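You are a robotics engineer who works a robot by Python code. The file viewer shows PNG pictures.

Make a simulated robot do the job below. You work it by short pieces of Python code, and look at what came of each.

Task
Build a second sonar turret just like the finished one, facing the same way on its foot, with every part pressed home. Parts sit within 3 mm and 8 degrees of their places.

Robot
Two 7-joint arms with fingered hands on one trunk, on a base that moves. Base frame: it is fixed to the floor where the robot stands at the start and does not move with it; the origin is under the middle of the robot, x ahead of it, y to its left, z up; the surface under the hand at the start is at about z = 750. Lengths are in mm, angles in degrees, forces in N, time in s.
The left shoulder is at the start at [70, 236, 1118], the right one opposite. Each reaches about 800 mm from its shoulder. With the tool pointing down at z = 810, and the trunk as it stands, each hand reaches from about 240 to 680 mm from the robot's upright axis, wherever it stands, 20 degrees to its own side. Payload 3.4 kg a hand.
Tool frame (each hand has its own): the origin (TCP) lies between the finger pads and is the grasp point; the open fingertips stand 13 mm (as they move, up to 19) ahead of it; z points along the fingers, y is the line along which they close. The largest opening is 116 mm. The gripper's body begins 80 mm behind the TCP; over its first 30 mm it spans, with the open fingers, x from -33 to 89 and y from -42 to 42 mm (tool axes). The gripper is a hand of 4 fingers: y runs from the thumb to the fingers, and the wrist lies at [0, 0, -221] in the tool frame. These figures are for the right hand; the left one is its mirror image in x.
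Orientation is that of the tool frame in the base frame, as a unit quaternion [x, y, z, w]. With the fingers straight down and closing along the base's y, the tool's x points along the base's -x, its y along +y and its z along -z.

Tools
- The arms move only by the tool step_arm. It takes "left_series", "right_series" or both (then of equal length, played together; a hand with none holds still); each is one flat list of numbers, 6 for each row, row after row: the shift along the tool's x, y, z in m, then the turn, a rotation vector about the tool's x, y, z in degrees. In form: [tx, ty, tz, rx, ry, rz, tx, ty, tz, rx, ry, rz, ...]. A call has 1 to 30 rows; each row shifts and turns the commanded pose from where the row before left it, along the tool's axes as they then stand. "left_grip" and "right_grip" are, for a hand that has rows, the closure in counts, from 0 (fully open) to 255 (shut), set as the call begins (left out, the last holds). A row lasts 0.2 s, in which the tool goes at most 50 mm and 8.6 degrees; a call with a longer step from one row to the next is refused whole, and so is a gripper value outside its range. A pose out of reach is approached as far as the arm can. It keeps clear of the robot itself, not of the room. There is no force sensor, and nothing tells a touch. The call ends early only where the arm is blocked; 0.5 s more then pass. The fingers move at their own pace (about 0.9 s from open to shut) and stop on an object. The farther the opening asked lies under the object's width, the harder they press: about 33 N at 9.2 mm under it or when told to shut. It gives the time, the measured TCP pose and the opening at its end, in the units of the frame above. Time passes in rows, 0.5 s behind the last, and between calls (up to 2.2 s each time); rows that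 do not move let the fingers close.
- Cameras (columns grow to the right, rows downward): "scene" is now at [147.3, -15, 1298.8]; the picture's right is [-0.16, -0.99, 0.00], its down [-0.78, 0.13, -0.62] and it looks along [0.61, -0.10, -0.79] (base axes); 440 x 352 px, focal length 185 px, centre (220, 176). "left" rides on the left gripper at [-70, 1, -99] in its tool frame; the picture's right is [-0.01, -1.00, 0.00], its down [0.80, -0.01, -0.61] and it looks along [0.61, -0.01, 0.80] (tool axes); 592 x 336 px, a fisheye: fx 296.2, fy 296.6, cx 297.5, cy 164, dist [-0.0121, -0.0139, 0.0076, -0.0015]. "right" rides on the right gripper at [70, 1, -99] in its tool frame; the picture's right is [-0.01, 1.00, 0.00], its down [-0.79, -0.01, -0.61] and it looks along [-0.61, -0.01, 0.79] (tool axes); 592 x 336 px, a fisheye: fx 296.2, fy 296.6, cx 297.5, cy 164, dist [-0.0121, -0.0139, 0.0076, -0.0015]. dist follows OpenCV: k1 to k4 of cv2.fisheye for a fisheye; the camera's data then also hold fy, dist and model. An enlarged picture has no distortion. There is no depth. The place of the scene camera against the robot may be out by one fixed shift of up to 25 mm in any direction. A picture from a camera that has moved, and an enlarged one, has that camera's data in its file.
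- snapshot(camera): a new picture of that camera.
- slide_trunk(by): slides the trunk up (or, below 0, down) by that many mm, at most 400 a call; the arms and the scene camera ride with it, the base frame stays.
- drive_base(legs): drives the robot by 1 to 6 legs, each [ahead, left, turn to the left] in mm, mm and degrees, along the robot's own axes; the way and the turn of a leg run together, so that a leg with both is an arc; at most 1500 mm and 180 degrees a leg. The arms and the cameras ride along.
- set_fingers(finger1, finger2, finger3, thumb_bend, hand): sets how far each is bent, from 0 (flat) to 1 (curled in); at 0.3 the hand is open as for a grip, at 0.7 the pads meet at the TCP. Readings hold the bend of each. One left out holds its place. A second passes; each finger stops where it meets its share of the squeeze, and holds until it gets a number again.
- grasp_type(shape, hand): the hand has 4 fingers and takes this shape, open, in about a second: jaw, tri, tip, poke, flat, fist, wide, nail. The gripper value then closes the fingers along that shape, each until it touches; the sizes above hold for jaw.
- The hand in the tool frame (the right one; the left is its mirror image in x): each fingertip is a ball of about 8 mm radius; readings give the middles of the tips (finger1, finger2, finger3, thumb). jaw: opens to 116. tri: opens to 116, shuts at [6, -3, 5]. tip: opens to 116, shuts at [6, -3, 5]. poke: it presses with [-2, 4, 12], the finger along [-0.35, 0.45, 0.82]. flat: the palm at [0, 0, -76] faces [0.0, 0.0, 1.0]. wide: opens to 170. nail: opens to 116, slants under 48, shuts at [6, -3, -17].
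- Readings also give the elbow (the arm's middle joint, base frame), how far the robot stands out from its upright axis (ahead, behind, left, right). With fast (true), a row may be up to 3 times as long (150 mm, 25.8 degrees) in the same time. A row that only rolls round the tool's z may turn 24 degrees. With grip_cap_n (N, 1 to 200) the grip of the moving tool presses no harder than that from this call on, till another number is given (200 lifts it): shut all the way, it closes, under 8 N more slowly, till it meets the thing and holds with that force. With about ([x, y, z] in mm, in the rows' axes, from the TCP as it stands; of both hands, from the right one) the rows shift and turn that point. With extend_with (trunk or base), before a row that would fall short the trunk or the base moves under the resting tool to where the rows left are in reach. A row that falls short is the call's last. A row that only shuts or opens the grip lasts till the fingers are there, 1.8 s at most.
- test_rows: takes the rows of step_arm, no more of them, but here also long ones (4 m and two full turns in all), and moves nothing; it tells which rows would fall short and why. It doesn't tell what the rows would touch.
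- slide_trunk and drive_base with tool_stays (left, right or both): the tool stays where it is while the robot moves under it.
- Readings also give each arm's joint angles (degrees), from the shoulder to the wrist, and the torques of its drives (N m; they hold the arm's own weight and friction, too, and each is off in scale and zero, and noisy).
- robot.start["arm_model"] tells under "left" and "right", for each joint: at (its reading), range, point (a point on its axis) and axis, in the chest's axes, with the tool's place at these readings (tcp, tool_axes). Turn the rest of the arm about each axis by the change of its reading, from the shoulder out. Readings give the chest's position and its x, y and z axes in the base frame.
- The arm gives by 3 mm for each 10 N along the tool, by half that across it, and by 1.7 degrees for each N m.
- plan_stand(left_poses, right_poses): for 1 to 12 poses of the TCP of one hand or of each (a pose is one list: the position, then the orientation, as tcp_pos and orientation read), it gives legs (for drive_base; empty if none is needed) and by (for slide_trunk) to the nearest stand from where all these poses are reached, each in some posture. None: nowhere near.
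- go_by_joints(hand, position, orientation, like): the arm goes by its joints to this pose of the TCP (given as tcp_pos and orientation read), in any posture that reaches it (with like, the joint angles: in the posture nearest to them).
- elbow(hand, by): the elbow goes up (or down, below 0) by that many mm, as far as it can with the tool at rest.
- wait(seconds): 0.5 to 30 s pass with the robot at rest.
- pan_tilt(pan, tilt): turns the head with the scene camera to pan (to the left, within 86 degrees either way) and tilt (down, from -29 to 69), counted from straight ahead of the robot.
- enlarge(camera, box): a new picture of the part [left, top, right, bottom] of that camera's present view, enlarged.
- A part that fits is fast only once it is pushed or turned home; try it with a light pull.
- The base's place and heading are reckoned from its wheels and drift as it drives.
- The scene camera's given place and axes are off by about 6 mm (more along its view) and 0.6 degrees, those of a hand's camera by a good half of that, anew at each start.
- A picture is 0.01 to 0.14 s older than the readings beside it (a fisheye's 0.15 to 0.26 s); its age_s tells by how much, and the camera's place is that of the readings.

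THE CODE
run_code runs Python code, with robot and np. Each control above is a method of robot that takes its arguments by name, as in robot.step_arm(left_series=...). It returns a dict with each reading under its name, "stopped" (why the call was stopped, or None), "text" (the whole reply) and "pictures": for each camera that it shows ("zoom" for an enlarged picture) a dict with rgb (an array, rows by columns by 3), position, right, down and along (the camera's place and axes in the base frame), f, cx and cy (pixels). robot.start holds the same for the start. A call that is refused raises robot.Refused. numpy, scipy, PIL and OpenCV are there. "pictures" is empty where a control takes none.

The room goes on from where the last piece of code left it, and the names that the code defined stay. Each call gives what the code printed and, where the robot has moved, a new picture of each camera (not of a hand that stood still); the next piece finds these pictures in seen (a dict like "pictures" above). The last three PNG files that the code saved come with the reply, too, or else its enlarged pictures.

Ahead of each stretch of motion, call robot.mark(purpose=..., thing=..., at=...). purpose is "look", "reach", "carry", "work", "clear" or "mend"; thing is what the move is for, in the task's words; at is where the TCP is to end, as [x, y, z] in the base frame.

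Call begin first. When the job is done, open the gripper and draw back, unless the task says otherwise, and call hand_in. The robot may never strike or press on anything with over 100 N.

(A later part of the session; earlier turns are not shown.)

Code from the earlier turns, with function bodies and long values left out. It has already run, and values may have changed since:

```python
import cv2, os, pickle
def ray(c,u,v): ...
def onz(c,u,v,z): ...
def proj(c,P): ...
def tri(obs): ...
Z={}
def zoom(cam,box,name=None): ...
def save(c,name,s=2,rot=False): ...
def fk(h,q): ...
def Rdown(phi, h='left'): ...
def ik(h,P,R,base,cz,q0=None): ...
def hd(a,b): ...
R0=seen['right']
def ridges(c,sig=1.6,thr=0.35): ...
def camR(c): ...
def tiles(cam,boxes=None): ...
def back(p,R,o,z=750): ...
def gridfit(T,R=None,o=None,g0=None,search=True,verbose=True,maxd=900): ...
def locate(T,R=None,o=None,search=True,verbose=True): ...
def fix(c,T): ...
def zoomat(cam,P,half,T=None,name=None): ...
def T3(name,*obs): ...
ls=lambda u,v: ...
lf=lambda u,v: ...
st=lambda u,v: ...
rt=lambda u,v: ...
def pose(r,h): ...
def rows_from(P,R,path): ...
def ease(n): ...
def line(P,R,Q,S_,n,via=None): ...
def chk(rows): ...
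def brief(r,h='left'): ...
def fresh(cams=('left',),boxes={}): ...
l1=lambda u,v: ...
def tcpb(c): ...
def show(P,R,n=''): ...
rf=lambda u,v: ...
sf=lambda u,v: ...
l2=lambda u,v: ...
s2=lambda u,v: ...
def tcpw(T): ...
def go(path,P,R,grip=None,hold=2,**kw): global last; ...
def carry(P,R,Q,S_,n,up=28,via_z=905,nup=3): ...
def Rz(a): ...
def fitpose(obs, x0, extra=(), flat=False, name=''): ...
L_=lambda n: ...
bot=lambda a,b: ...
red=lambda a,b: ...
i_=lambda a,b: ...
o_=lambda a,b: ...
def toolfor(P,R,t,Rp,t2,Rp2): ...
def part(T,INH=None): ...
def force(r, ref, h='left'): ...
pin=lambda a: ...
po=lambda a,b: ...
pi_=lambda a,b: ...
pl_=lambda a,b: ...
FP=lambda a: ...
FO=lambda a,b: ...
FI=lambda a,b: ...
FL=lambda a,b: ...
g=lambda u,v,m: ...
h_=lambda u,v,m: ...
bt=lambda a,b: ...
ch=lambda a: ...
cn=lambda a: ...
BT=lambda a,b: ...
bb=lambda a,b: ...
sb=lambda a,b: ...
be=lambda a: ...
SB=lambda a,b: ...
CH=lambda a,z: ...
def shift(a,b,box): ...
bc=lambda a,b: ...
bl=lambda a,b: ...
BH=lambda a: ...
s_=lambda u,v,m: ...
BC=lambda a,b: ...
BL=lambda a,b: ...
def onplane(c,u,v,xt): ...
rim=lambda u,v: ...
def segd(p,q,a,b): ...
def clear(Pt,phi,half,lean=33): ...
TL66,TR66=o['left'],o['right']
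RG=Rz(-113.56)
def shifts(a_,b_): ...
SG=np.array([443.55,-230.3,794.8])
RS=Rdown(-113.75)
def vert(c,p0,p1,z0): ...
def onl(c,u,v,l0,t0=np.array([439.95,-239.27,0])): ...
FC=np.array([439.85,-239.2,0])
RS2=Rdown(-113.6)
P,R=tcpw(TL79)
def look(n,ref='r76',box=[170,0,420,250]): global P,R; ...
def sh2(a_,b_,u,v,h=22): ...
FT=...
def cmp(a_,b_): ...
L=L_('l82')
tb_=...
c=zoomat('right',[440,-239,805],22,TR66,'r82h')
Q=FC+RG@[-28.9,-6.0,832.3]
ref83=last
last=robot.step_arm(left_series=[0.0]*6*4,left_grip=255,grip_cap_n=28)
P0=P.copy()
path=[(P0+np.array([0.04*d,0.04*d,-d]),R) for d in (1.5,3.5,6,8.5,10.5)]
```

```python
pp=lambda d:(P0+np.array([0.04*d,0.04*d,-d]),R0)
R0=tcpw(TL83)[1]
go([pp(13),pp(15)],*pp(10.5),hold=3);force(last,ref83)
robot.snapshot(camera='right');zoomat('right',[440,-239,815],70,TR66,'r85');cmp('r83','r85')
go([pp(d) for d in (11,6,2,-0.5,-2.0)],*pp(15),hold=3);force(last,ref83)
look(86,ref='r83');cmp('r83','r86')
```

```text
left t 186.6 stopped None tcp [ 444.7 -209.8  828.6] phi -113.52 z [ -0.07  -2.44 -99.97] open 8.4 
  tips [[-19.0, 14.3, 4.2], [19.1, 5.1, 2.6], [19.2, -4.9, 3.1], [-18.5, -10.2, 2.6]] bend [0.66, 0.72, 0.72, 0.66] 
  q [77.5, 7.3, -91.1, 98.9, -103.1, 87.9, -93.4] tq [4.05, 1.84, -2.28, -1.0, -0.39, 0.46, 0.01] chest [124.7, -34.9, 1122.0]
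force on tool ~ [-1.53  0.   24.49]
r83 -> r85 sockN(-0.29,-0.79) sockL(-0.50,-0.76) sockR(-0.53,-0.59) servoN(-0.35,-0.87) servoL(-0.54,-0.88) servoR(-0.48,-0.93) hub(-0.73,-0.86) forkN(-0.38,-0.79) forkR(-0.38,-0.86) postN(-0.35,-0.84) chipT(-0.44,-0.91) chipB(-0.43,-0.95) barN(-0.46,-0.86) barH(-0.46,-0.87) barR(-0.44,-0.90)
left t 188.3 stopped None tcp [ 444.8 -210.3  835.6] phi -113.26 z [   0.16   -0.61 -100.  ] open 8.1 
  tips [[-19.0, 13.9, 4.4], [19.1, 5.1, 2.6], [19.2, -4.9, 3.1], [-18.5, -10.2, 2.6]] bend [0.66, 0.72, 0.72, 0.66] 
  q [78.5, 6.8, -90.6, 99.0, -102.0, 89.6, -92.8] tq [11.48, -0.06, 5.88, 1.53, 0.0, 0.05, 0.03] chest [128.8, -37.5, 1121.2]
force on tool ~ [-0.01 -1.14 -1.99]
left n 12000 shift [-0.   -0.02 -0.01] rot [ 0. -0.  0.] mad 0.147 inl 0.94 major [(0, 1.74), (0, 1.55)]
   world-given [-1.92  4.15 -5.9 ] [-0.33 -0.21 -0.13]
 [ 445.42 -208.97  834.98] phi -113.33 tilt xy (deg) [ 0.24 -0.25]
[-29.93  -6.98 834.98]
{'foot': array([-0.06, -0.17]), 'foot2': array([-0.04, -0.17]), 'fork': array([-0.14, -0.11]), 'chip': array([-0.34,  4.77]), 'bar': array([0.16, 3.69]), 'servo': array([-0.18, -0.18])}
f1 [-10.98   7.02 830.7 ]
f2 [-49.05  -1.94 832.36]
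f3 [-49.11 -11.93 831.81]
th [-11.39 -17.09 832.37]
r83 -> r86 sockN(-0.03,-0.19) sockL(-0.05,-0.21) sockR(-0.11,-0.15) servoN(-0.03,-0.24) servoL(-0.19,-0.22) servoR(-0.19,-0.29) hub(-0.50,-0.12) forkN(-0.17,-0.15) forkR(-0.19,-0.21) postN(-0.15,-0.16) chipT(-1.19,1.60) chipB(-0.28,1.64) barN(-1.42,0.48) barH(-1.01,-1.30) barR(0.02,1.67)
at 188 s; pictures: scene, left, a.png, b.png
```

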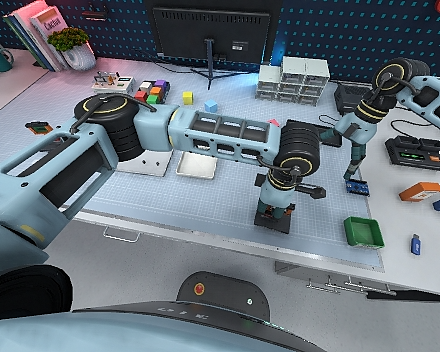

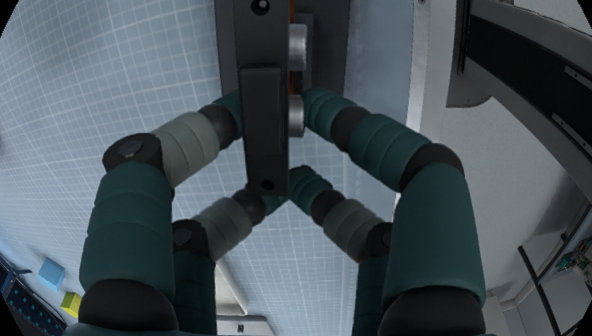

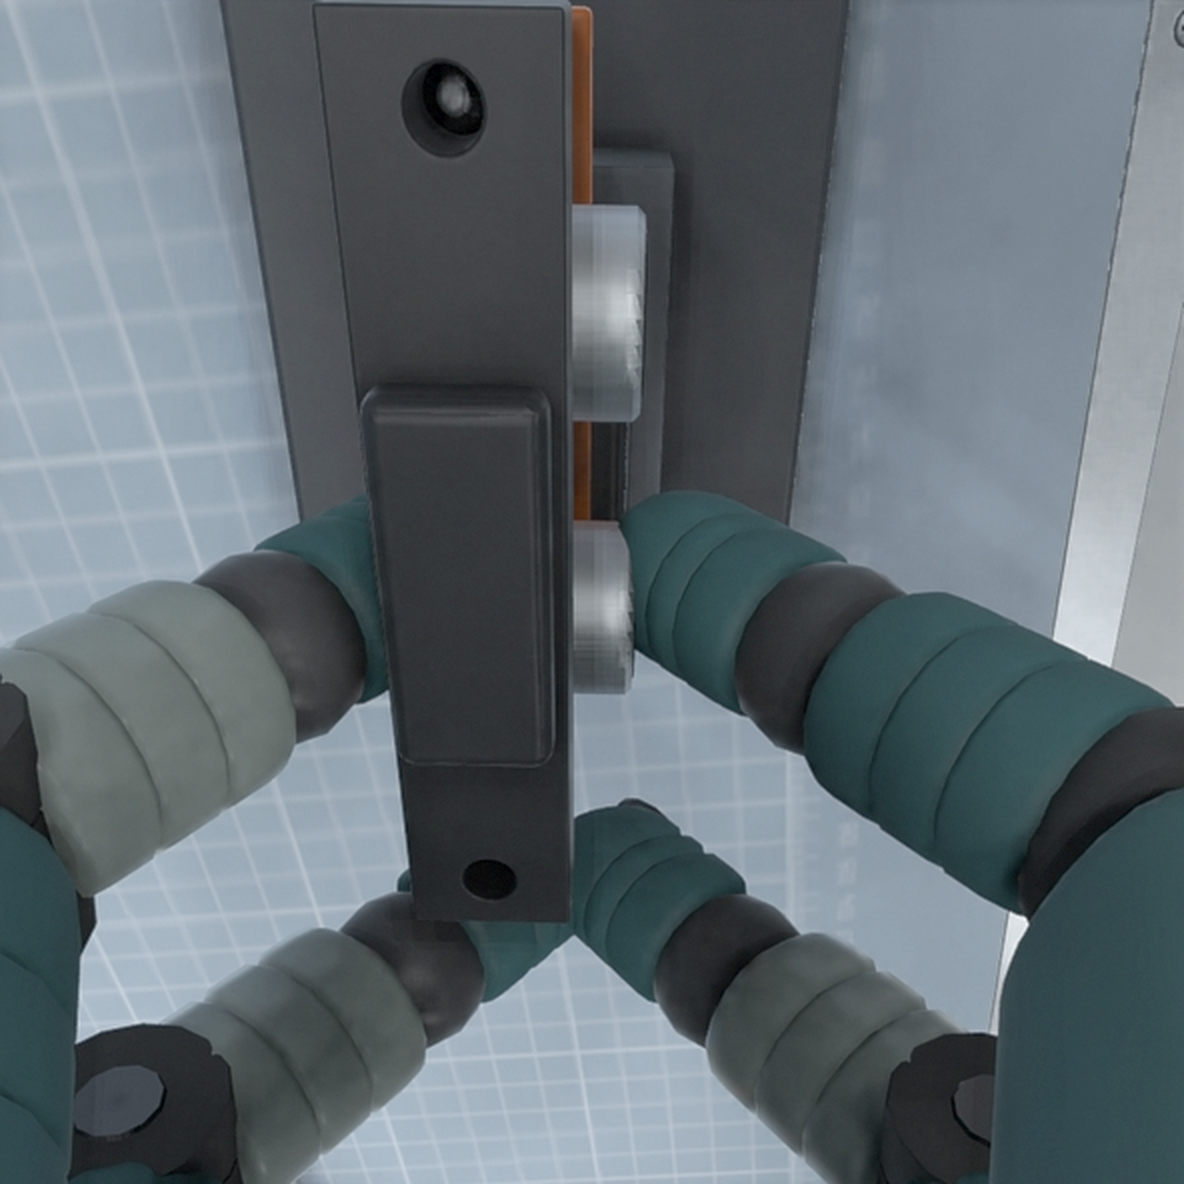

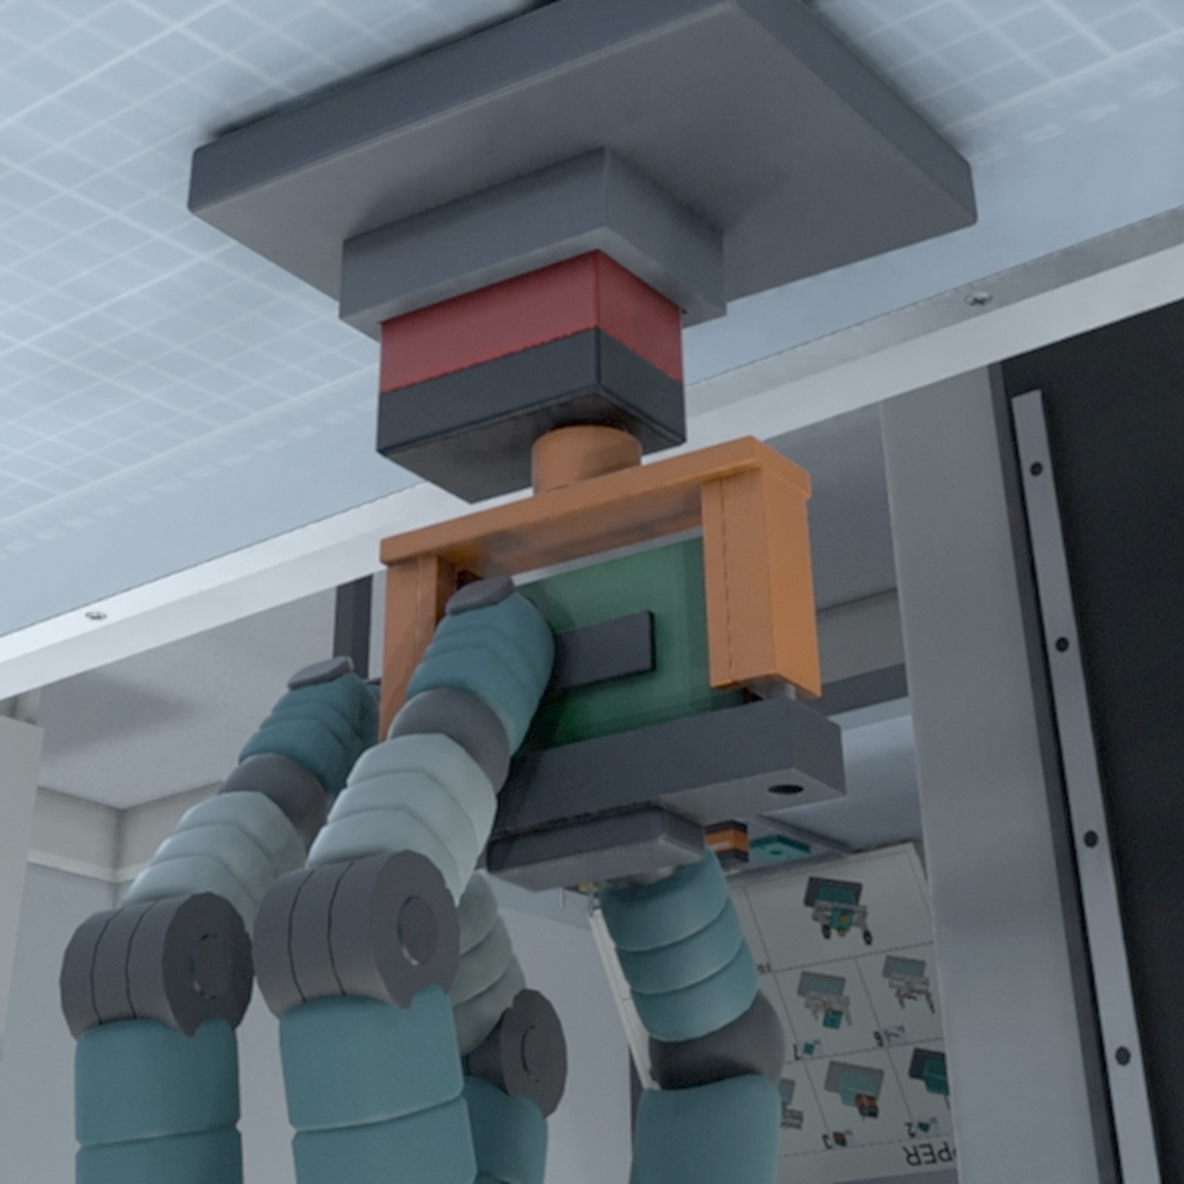

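```python
Q=P+[0,0,-6.2]
go(line(P,R,Q,R,3),P,R,hold=1);force(last,ref83)
Q2=FC+RG@[-0.3,-0.3,852.6]
robot.mark(purpose='mend',thing='top bar, press it home again',at=[float(x) for x in Q2.round()])
path=[(Q+[0,0,0.8],R)]*2+line(Q+[0,0,0.8],R,Q2,RS2,7,via=[Q+RG@[0,5,10]])
go(path,Q,R,grip=160)
ref87=last
look(87,ref='r83');cmp('r83','r87')
```

```text
left t 189.3 stopped None tcp [ 444.8 -210.9  830.7] phi -113.26 z [   0.16   -0.61 -100.  ] open 8.1 
  tips [[-19.0, 13.9, 4.4], [19.1, 5.1, 2.6], [19.2, -4.9, 3.1], [-18.5, -10.2, 2.6]] bend [0.66, 0.72, 0.72, 0.66] 
  q [78.0, 6.7, -91.1, 98.6, -102.5, 89.0, -93.0] tq [10.27, 0.2, 5.68, 1.57, -0.12, -0.14, -0.02] chest [128.7, -37.4, 1121.3]
force on tool ~ [ 0.26 -0.51  0.47]
left t 192.5 stopped None tcp [ 438.3 -241.1  853.9] phi -113.57 z [  -0.28    0.06 -100.  ] open 43.3 
  tips [[-19.1, 29.8, 4.7], [18.8, 29.7, 5.4], [19.0, -29.1, 5.5], [-18.7, -30.3, 5.0]] bend [0.55, 0.55, 0.55, 0.55] 
  q [80.2, 0.3, -88.9, 91.9, -99.7, 91.3, -94.0] tq [11.42, -0.57, 6.05, 0.98, 0.06, 0.01, -0.04] chest [128.8, -37.6, 1121.2]
left n 12000 shift [ 0.01  0.03 -0.02] rot [-0. -0. -0.] mad 0.157 inl 0.92 major [(0, 1.7), (0, 1.55)]
   world-given [-1.38  5.65 -7.72] [-0.32 -0.2   0.06]
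 [ 439.66 -237.46  852.06] phi -113.66 tilt xy (deg) [0.03 0.04]
[ -1.52  -0.87 852.06]
{'foot': array([-0.16, -0.07]), 'foot2': array([-0.15,  0.05]), 'fork': array([-0.57,  0.14]), 'chip': array([-0.78,  0.18]), 'bar': array([-0.54, -0.03]), 'servo': array([-0.55,  0.18])}
f1 [ 17.63  28.9  847.34]
f2 [-20.27  28.87 846.68]
f3 [-20.58 -29.93 846.57]
th [ 17.12 -31.2  847.03]
r83 -> r87 sockN(-0.15,0.11) sockL(-0.18,0.04) sockR(-0.26,0.12) servoN(-0.55,0.21) servoL(-0.60,0.15) servoR(-0.55,0.05) hub(-0.99,0.28) forkN(-0.63,0.18) forkR(-0.73,0.06) postN(-0.63,0.02) chipT(-0.82,0.17) chipB(-0.79,0.21) barN(-0.57,0.07) barH(-0.80,-0.06) barR(-0.75,-2.00)
at 193 s; pictures: scene, left, a.png, b.png
```

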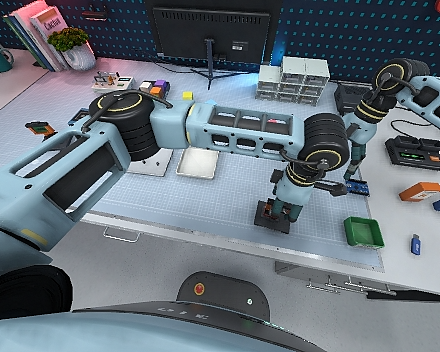

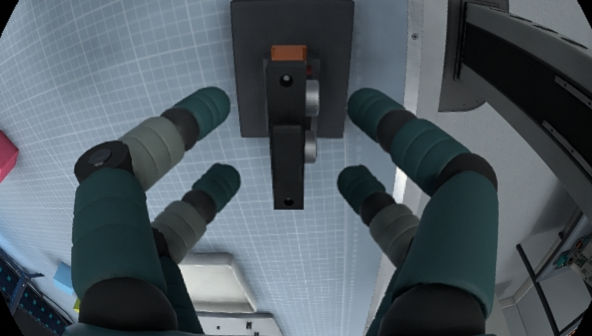

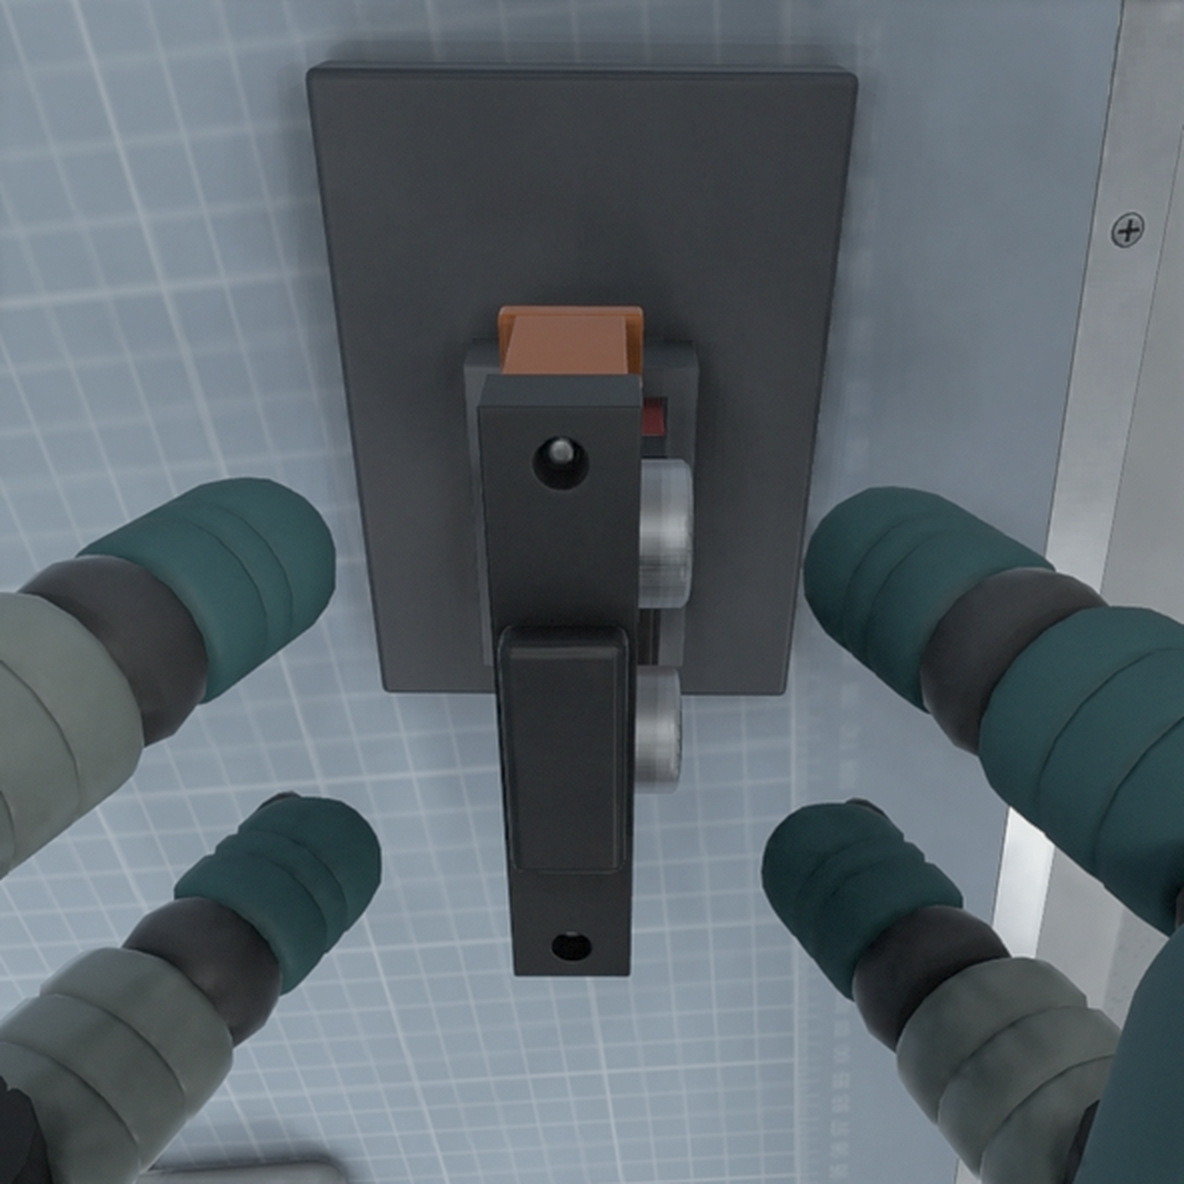

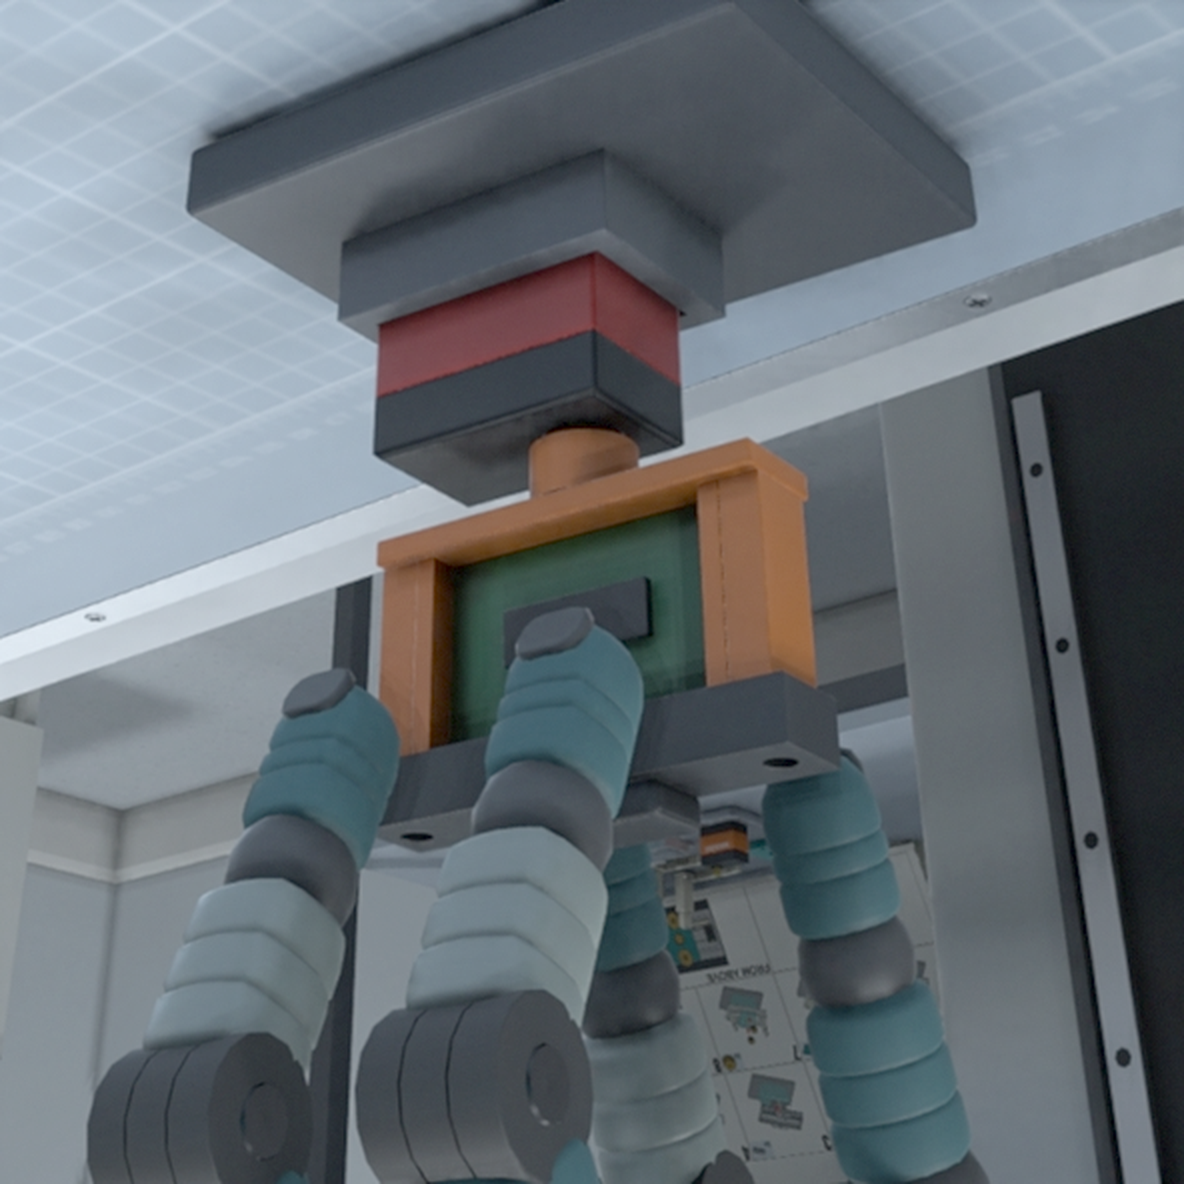

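```python
L=L_('l87');tb_,Rb_=fitpose([L(561,463,BH(1)),L(572,945,BH(-1)),L(478,406,BC(1,1)),L(642,407,BC(1,-1)),L(514,975,BC(-1,1)),L(631,975,BC(-1,-1))],[440,-239,842,-113.5],flat=True,name='bar87');print(RG.T@(tb_-FC))
P0=np.r_[tb_[:2],852.7];R0=R
go([(P0,R0)]*5,P,R,grip=255,hold=0,grip_cap_n=25);force(last,ref87)
robot.snapshot(camera='right');zoomat('right',[440,-239,815],70,TR66,'r88');cmp('r87','r88')
go([pp(d) for d in (1.5,3.5,6,8.5,10.5)],P0,R0,hold=3);force(last,ref87)
look(89,ref='r87');cmp('r87','r89')
```

```text
bar87 pos [ 439.67 -238.62  842.18] yaw -113.29 up xy(deg) [0. 0.] extra [] 
   err [0.03 0.06 0.04 0.02 0.09 0.07]
[ -0.46  -0.4  842.18]
left t 194.1 stopped None tcp [ 439.8 -241.7  854.8] phi -113.67 z [  -0.28    0.06 -100.  ] open 8.6 
  tips [[-19.0, 13.9, 4.9], [18.6, 14.1, 5.3], [19.2, -12.9, 4.9], [-18.8, -11.9, 5.3]] bend [0.66, 0.66, 0.67, 0.67] 
  q [80.2, 0.0, -88.9, 91.5, -99.7, 91.3, -94.2] tq [10.54, -0.57, 5.85, 0.91, -0.03, -0.16, -0.06] chest [128.6, -37.5, 1121.2]
force on tool ~ [0.19 0.93 2.11]
r87 -> r88 sockN(0.06,-0.12) sockL(0.09,-0.07) sockR(0.13,-0.12) servoN(-0.01,-0.24) servoL(-0.01,-0.16) servoR(0.00,-0.15) hub(0.09,-0.27) forkN(0.07,-0.18) forkR(-0.00,-0.14) postN(-0.05,-0.24) chipT(-0.14,-0.25) chipB(-0.03,-0.49) barN(-0.44,-0.38) barH(-0.34,-0.38) barR(-1.89,0.42)
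left t 195.9 stopped None tcp [ 438.7 -241.2  852.5] phi -113.67 z [  -0.06   -0.28 -100.  ] open 10.8 
  tips [[-18.7, 12.0, 3.6], [18.2, 12.3, 4.7], [18.9, -11.2, 4.1], [-19.0, -11.5, 3.7]] bend [0.67, 0.68, 0.68, 0.67] 
  q [80.0, -0.2, -89.2, 91.0, -100.1, 90.8, -94.4] tq [5.11, 0.3, -0.94, -0.29, -0.12, -0.23, -0.05] chest [126.8, -35.5, 1120.5]
force on tool ~ [-0.1   1.62 22.19]
left n 12000 shift [ 0.   -0.   -0.01] rot [ 0. -0. -0.] mad 0.155 inl 0.92 major [(0, 1.71), (0, 1.61)]
   world-given [-2.63  4.74 -4.8 ] [-0.47 -0.26 -0.04]
 [ 439.46 -239.74  850.77] phi -113.70 tilt xy (deg) [ 0.22 -0.05]
[  0.65  -0.14 850.77]
{'foot': array([-0.31, -0.48]), 'foot2': array([-0.1 , -0.58]), 'fork': array([ 0.36, -0.77]), 'chip': array([-0.16, -0.9 ]), 'bar': array([-0.53, -1.15]), 'servo': array([-0.15, -0.81])}
f1 [ 19.38  11.83 847.21]
f2 [-17.52  12.22 846.13]
f3 [-18.28 -11.28 846.64]
th [ 19.62 -11.67 847.02]
r87 -> r89 sockN(-0.33,-0.70) sockL(-0.29,-0.61) sockR(-0.22,-0.53) servoN(-0.30,-1.12) servoL(-0.29,-0.83) servoR(-0.14,-1.07) hub(-0.42,-1.03) forkN(0.71,-0.89) forkR(-0.03,-1.05) postN(-0.21,-1.30) chipT(-0.27,-1.17) chipB(-0.08,-1.10) barN(-0.65,-1.28) barH(-0.48,-1.21) barR(-1.18,0.57)
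at 196 s; pictures: scene, left, a.png, b.png
```

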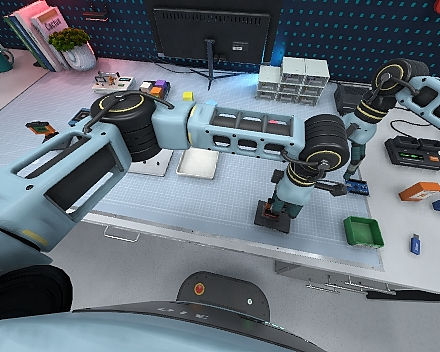

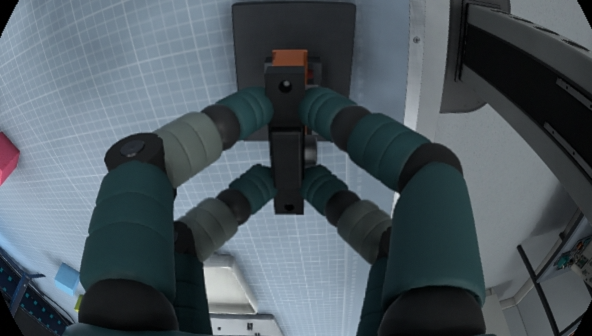

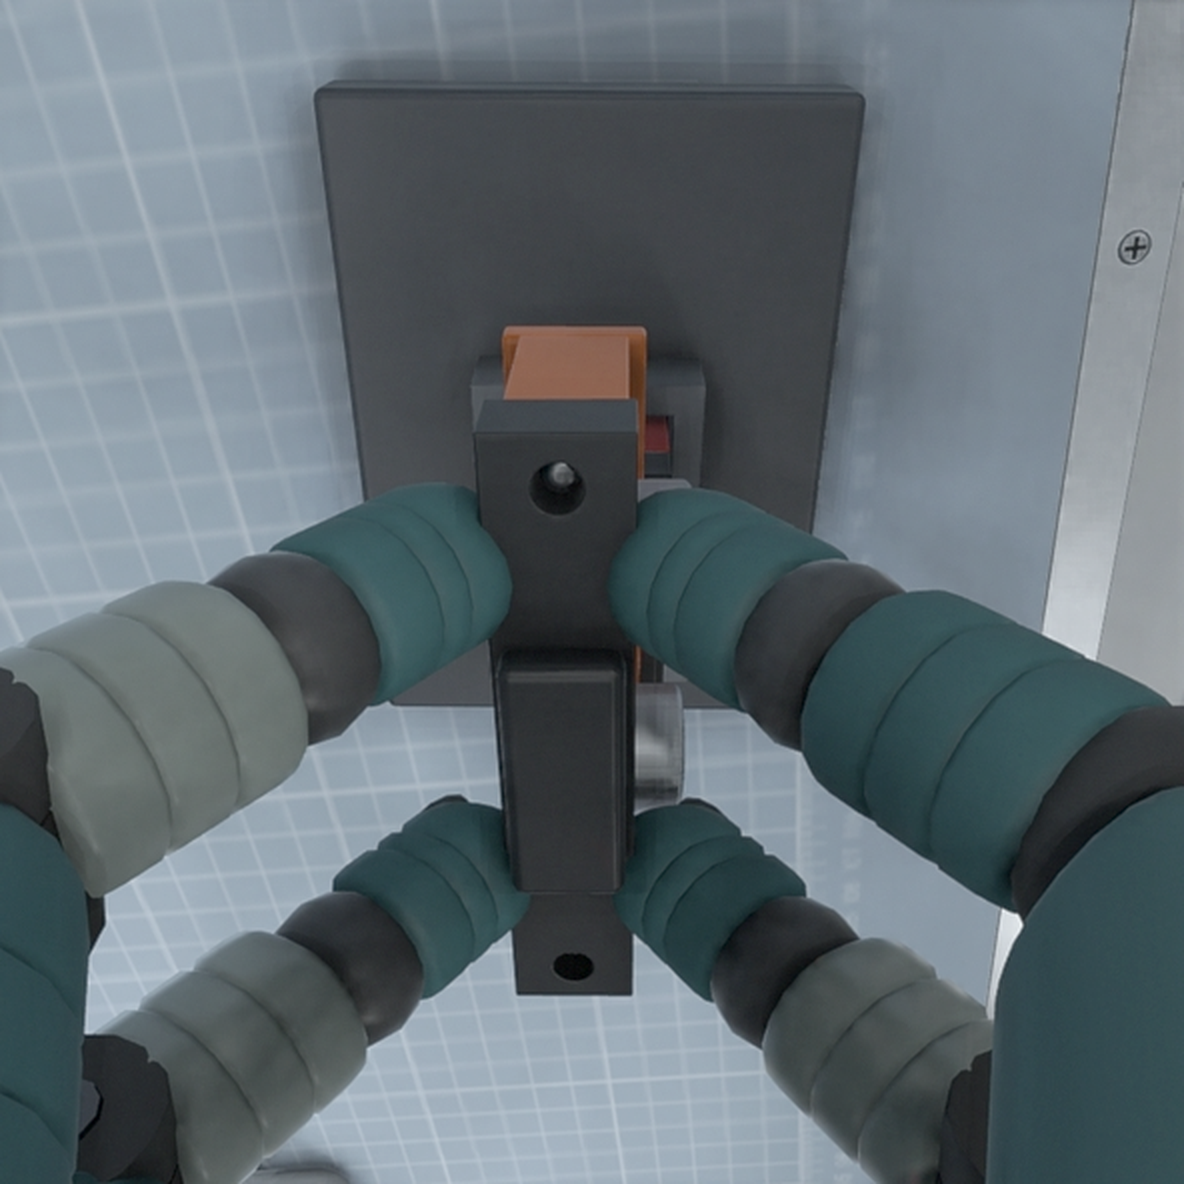

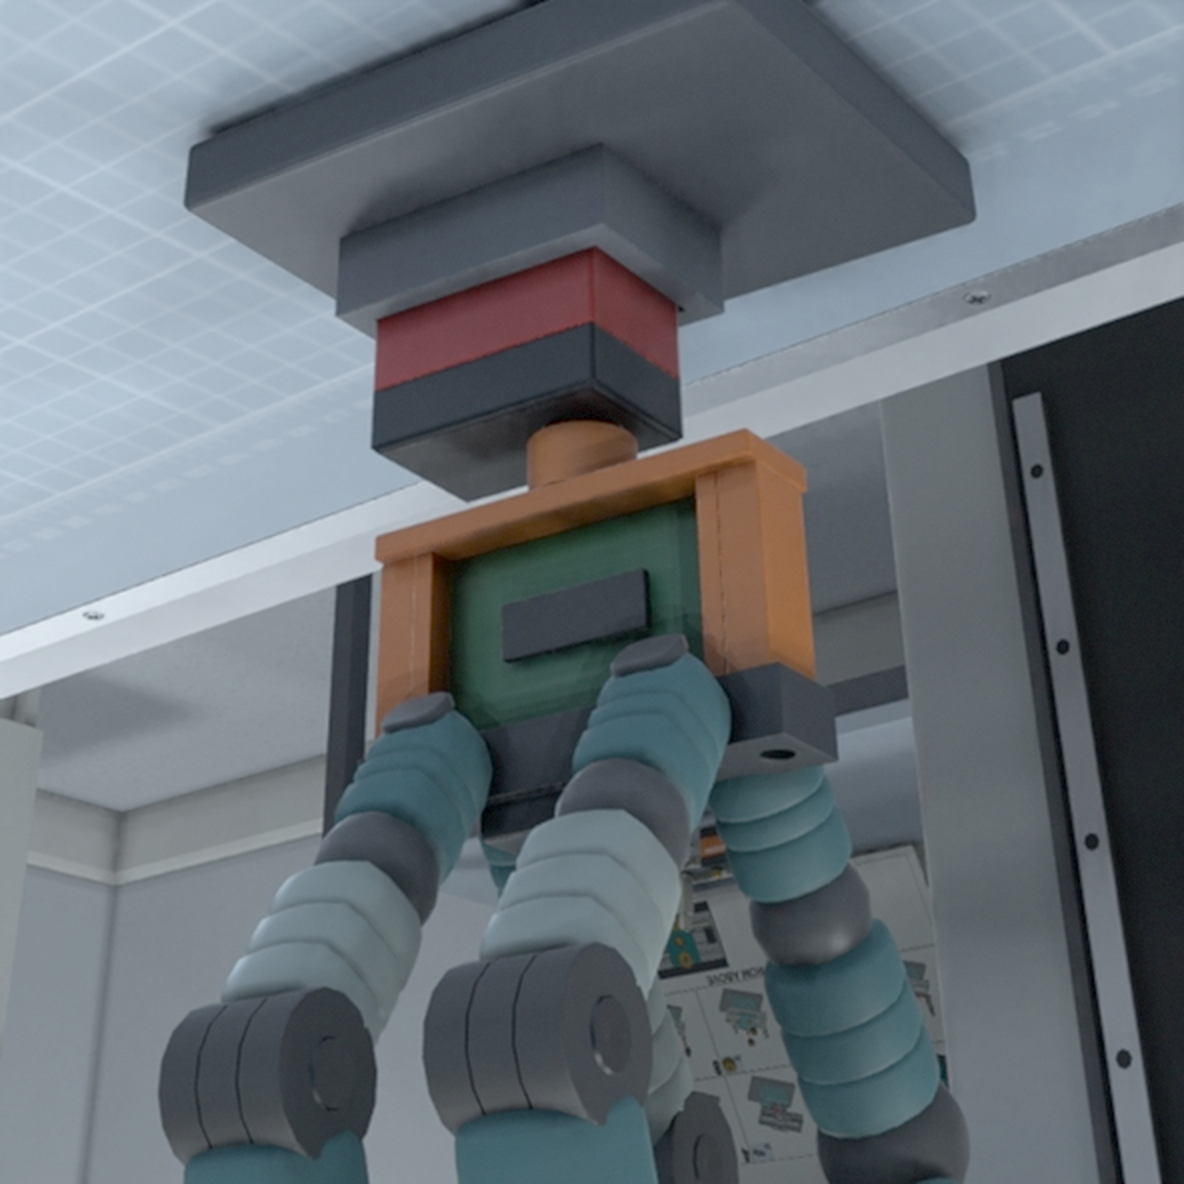

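```python
go([pp(d) for d in (7,3,0,-1.5)],*pp(10.5),hold=3);force(last,ref87)
look(90,ref='r87');cmp('r87','r90')
```

```text
left t 197.4 stopped None tcp [ 439.3 -242.1  856. ] phi -113.57 z [  -0.39    0.23 -100.  ] open 10.6 
  tips [[-19.3, 12.7, 4.4], [18.2, 12.3, 4.7], [18.9, -11.2, 4.1], [-19.0, -11.5, 3.7]] bend [0.67, 0.68, 0.68, 0.67] 
  q [80.4, -0.1, -88.8, 91.4, -99.5, 91.3, -94.1] tq [11.48, -0.56, 6.48, 0.84, 0.02, -0.05, -0.04] chest [127.4, -37.1, 1120.7]
force on tool ~ [-0.21  0.57 -0.43]
left n 12000 shift [-0.01  0.    0.02] rot [-0.  0. -0.] mad 0.161 inl 0.93 major [(0, 1.76), (0, 1.6)]
   world-given [-1.52  5.17 -5.13] [-0.27 -0.08 -0.09]
 [ 439.51 -240.07  854.29] phi -113.71 tilt xy (deg) [-0.01  0.1 ]
[  0.93   0.04 854.29]
{'foot': array([-0.03, -0.42]), 'foot2': array([ 0.13, -0.3 ]), 'fork': array([0.87, 1.62]), 'chip': array([0.69, 1.75]), 'bar': array([0.27, 1.96]), 'servo': array([ 1.01, -0.15])}
f1 [ 20.26  12.68 849.85]
f2 [-17.24  12.38 849.61]
f3 [-18.   -11.12 850.23]
th [ 19.89 -11.52 850.57]
r87 -> r90 sockN(0.14,-0.36) sockL(0.13,-0.37) sockR(0.09,-0.33) servoN(1.08,1.51) servoL(0.87,1.40) servoR(0.98,1.65) hub(1.07,1.46) forkN(2.00,0.04) forkR(1.07,1.80) postN(1.02,1.72) chipT(0.70,1.69) chipB(0.79,2.00) barN(0.16,2.00) barH(0.33,2.00) barR(-1.27,-0.12)
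at 197 s; pictures: scene, left, a.png, b.png
```

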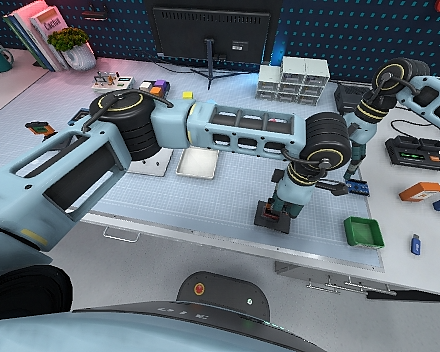

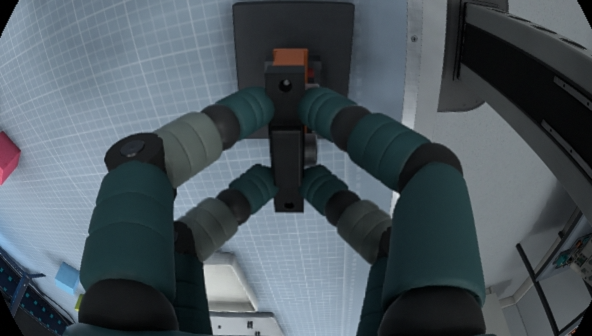

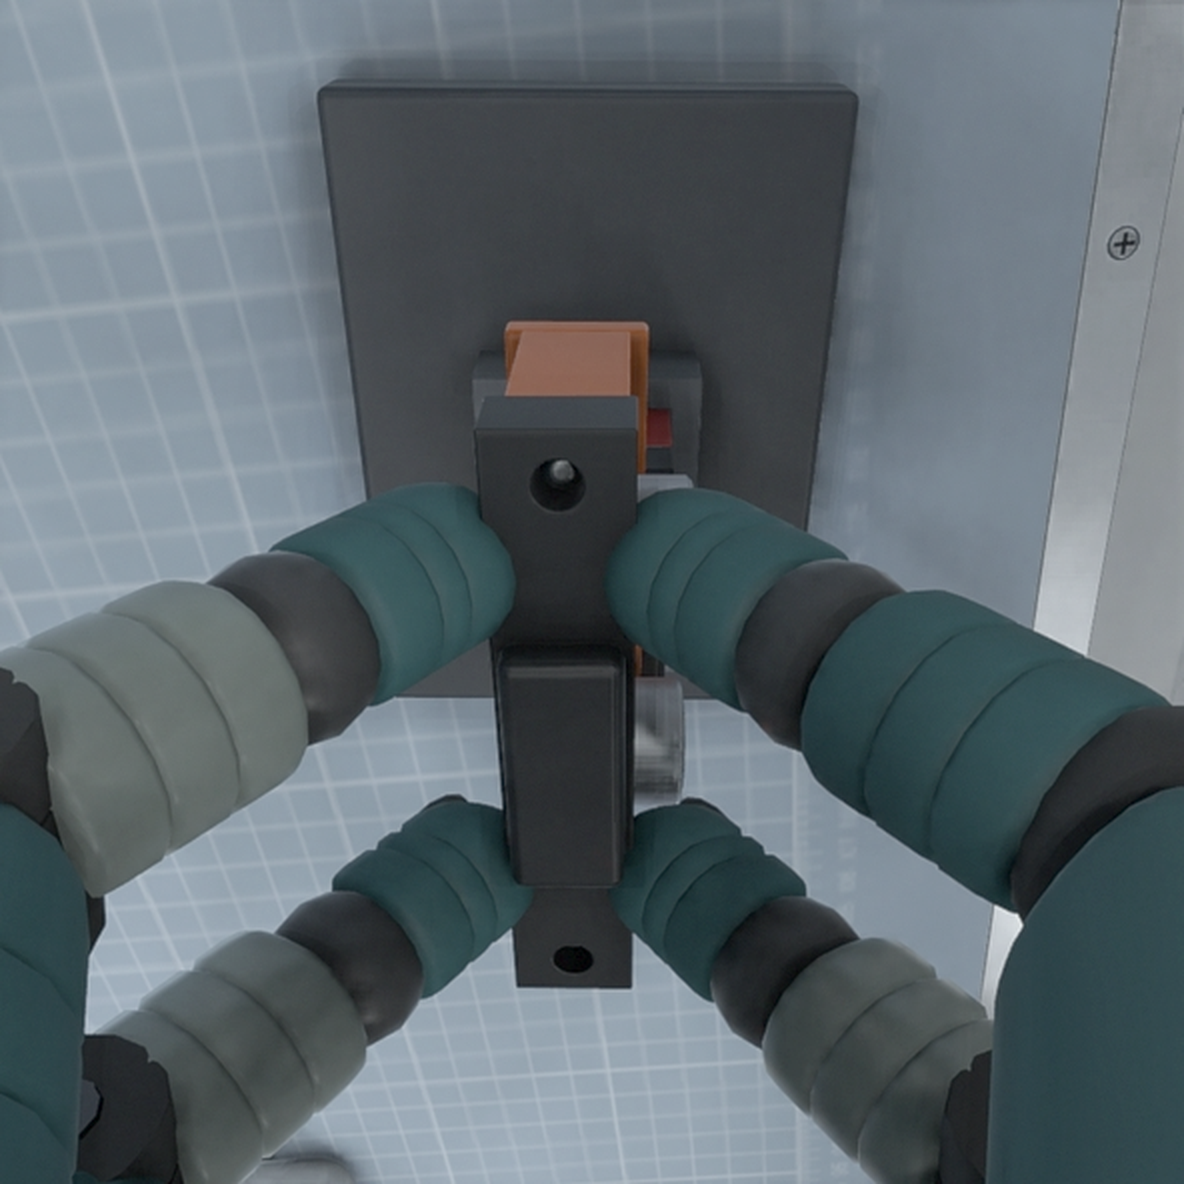

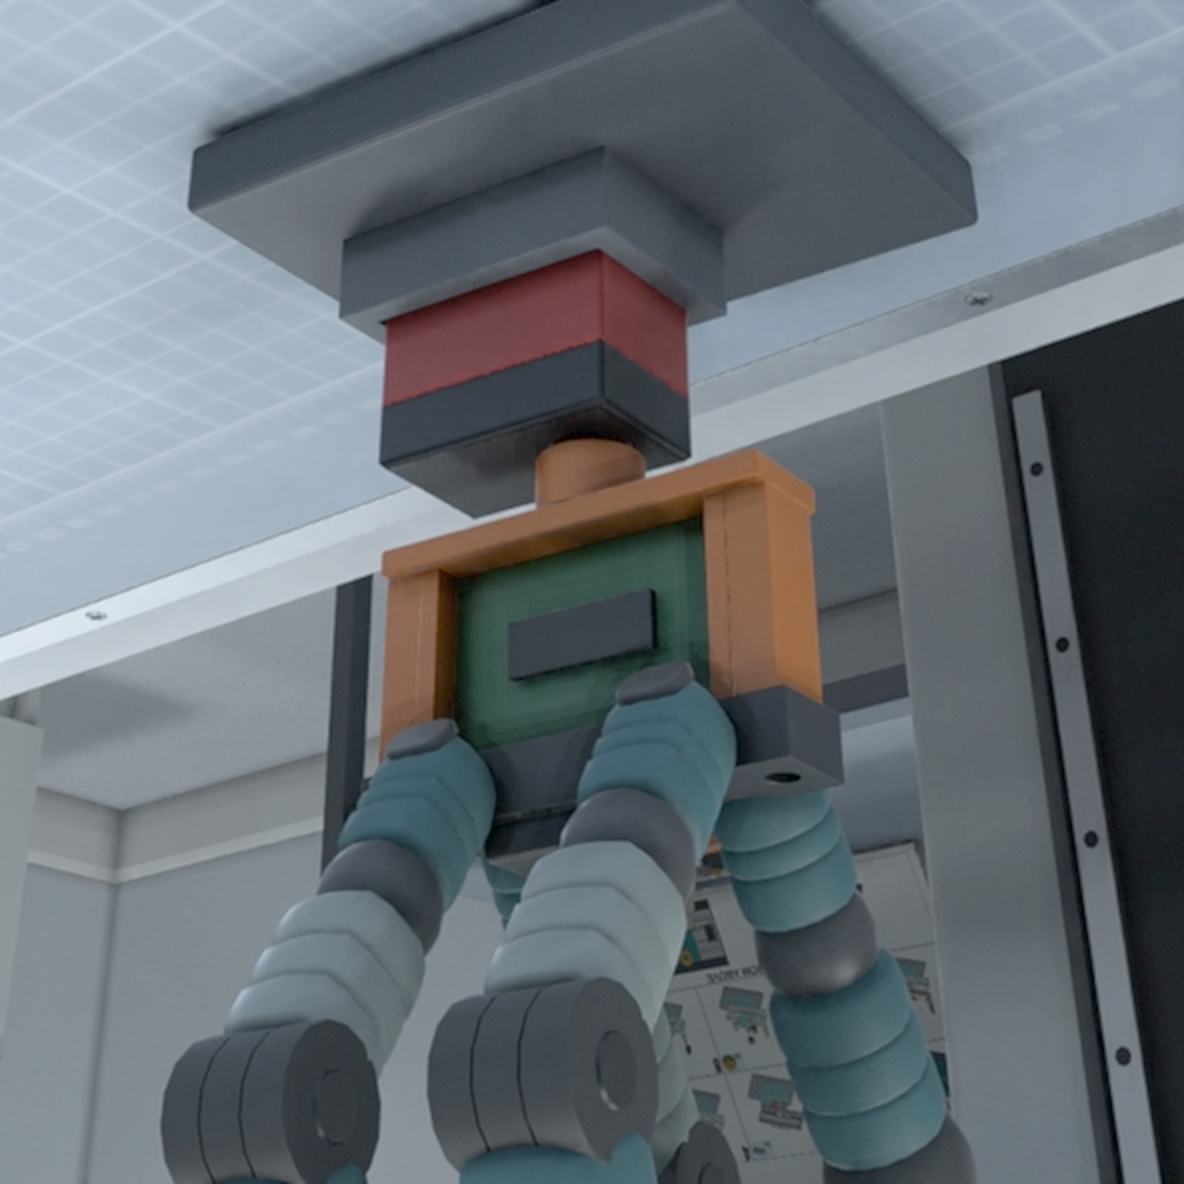

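```python
robot.mark(purpose='mend',thing='servo, press it home again',at=[444,-230,796])
Q=P+RG@[-0.7,-0.2,-2.6]
go(line(P,R,Q,R,2),P,R,hold=1)
SG2=np.r_[SG[:2],795.3]
path=[(Q,R)]+line(Q,R,SG2,RS,8,via=[np.r_[SG[:2],832]])
go(path,Q,R,grip=165,hold=3)
ref91=last
look(91,ref='r87',box=[170,40,420,290]);cmp('r87','r91');print(RG.T@(P-SG))
```

```text
left t 198.2 stopped None tcp [ 439.6 -240.9  852.3] phi -113.57 z [  -0.39    0.23 -100.  ] open 10.6 
  tips [[-19.3, 12.7, 4.4], [18.2, 12.3, 4.7], [18.9, -11.2, 4.1], [-19.0, -11.5, 3.7]] bend [0.67, 0.68, 0.68, 0.67] 
  q [80.2, 0.1, -89.1, 91.6, -99.8, 91.1, -94.1] tq [10.73, -0.84, 5.65, 0.74, 0.08, -0.05, -0.02] chest [127.4, -37.0, 1120.7]
left t 201.6 stopped None tcp [ 442.4 -231.   797.1] phi -113.57 z [  -0.39    0.23 -100.  ] open 41.4 
  tips [[-19.4, 28.8, 4.6], [19.0, 27.7, 3.4], [19.3, -29.7, 3.7], [-19.8, -28.2, 3.4]] bend [0.56, 0.56, 0.56, 0.55] 
  q [75.6, 1.7, -94.5, 90.8, -104.4, 85.3, -95.2] tq [10.63, -0.2, 6.26, 1.57, 0.06, -0.05, -0.05] chest [127.3, -36.9, 1120.7]
left n 12000 shift [ 0.   -0.03 -0.03] rot [ 0. -0.  0.] mad 0.159 inl 0.92 major [(0, 1.76), (0, 1.62)]
   world-given [-1.69  5.99 -5.27] [-0.37 -0.2  -0.05]
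 [ 443.35 -229.95  795.21] phi -113.71 tilt xy (deg) [0.   0.16]
[ -9.88  -0.48 795.21]
{'foot': array([ 0.27, -0.29]), 'foot2': array([ 0.13, -0.07]), 'fork': array([0.47, 0.67]), 'chip': array([0.63, 0.16]), 'bar': array([0.35, 0.21]), 'servo': array([ 0.48, -0.08])}
f1 [  9.59  28.26 790.54]
f2 [-28.81  27.26 791.83]
f3 [-29.26 -30.14 791.59]
th [  9.84 -28.74 791.8 ]
r87 -> r91 sockN(0.77,-0.09) sockL(1.78,-2.00) sockR(0.28,-0.11) servoN(-0.12,-0.03) servoL(0.28,-0.09) servoR(-2.00,0.97) hub(2.00,-0.06) forkN(2.00,-2.00) forkR(0.73,0.39) postN(0.54,0.41) chipT(0.62,-0.03) chipB(0.72,0.08) barN(0.05,0.24) barH(0.33,0.22) barR(2.00,-1.90)
[-0.24 -0.32  0.41]
at 202 s; pictures: scene, left, a.png, b.png
```

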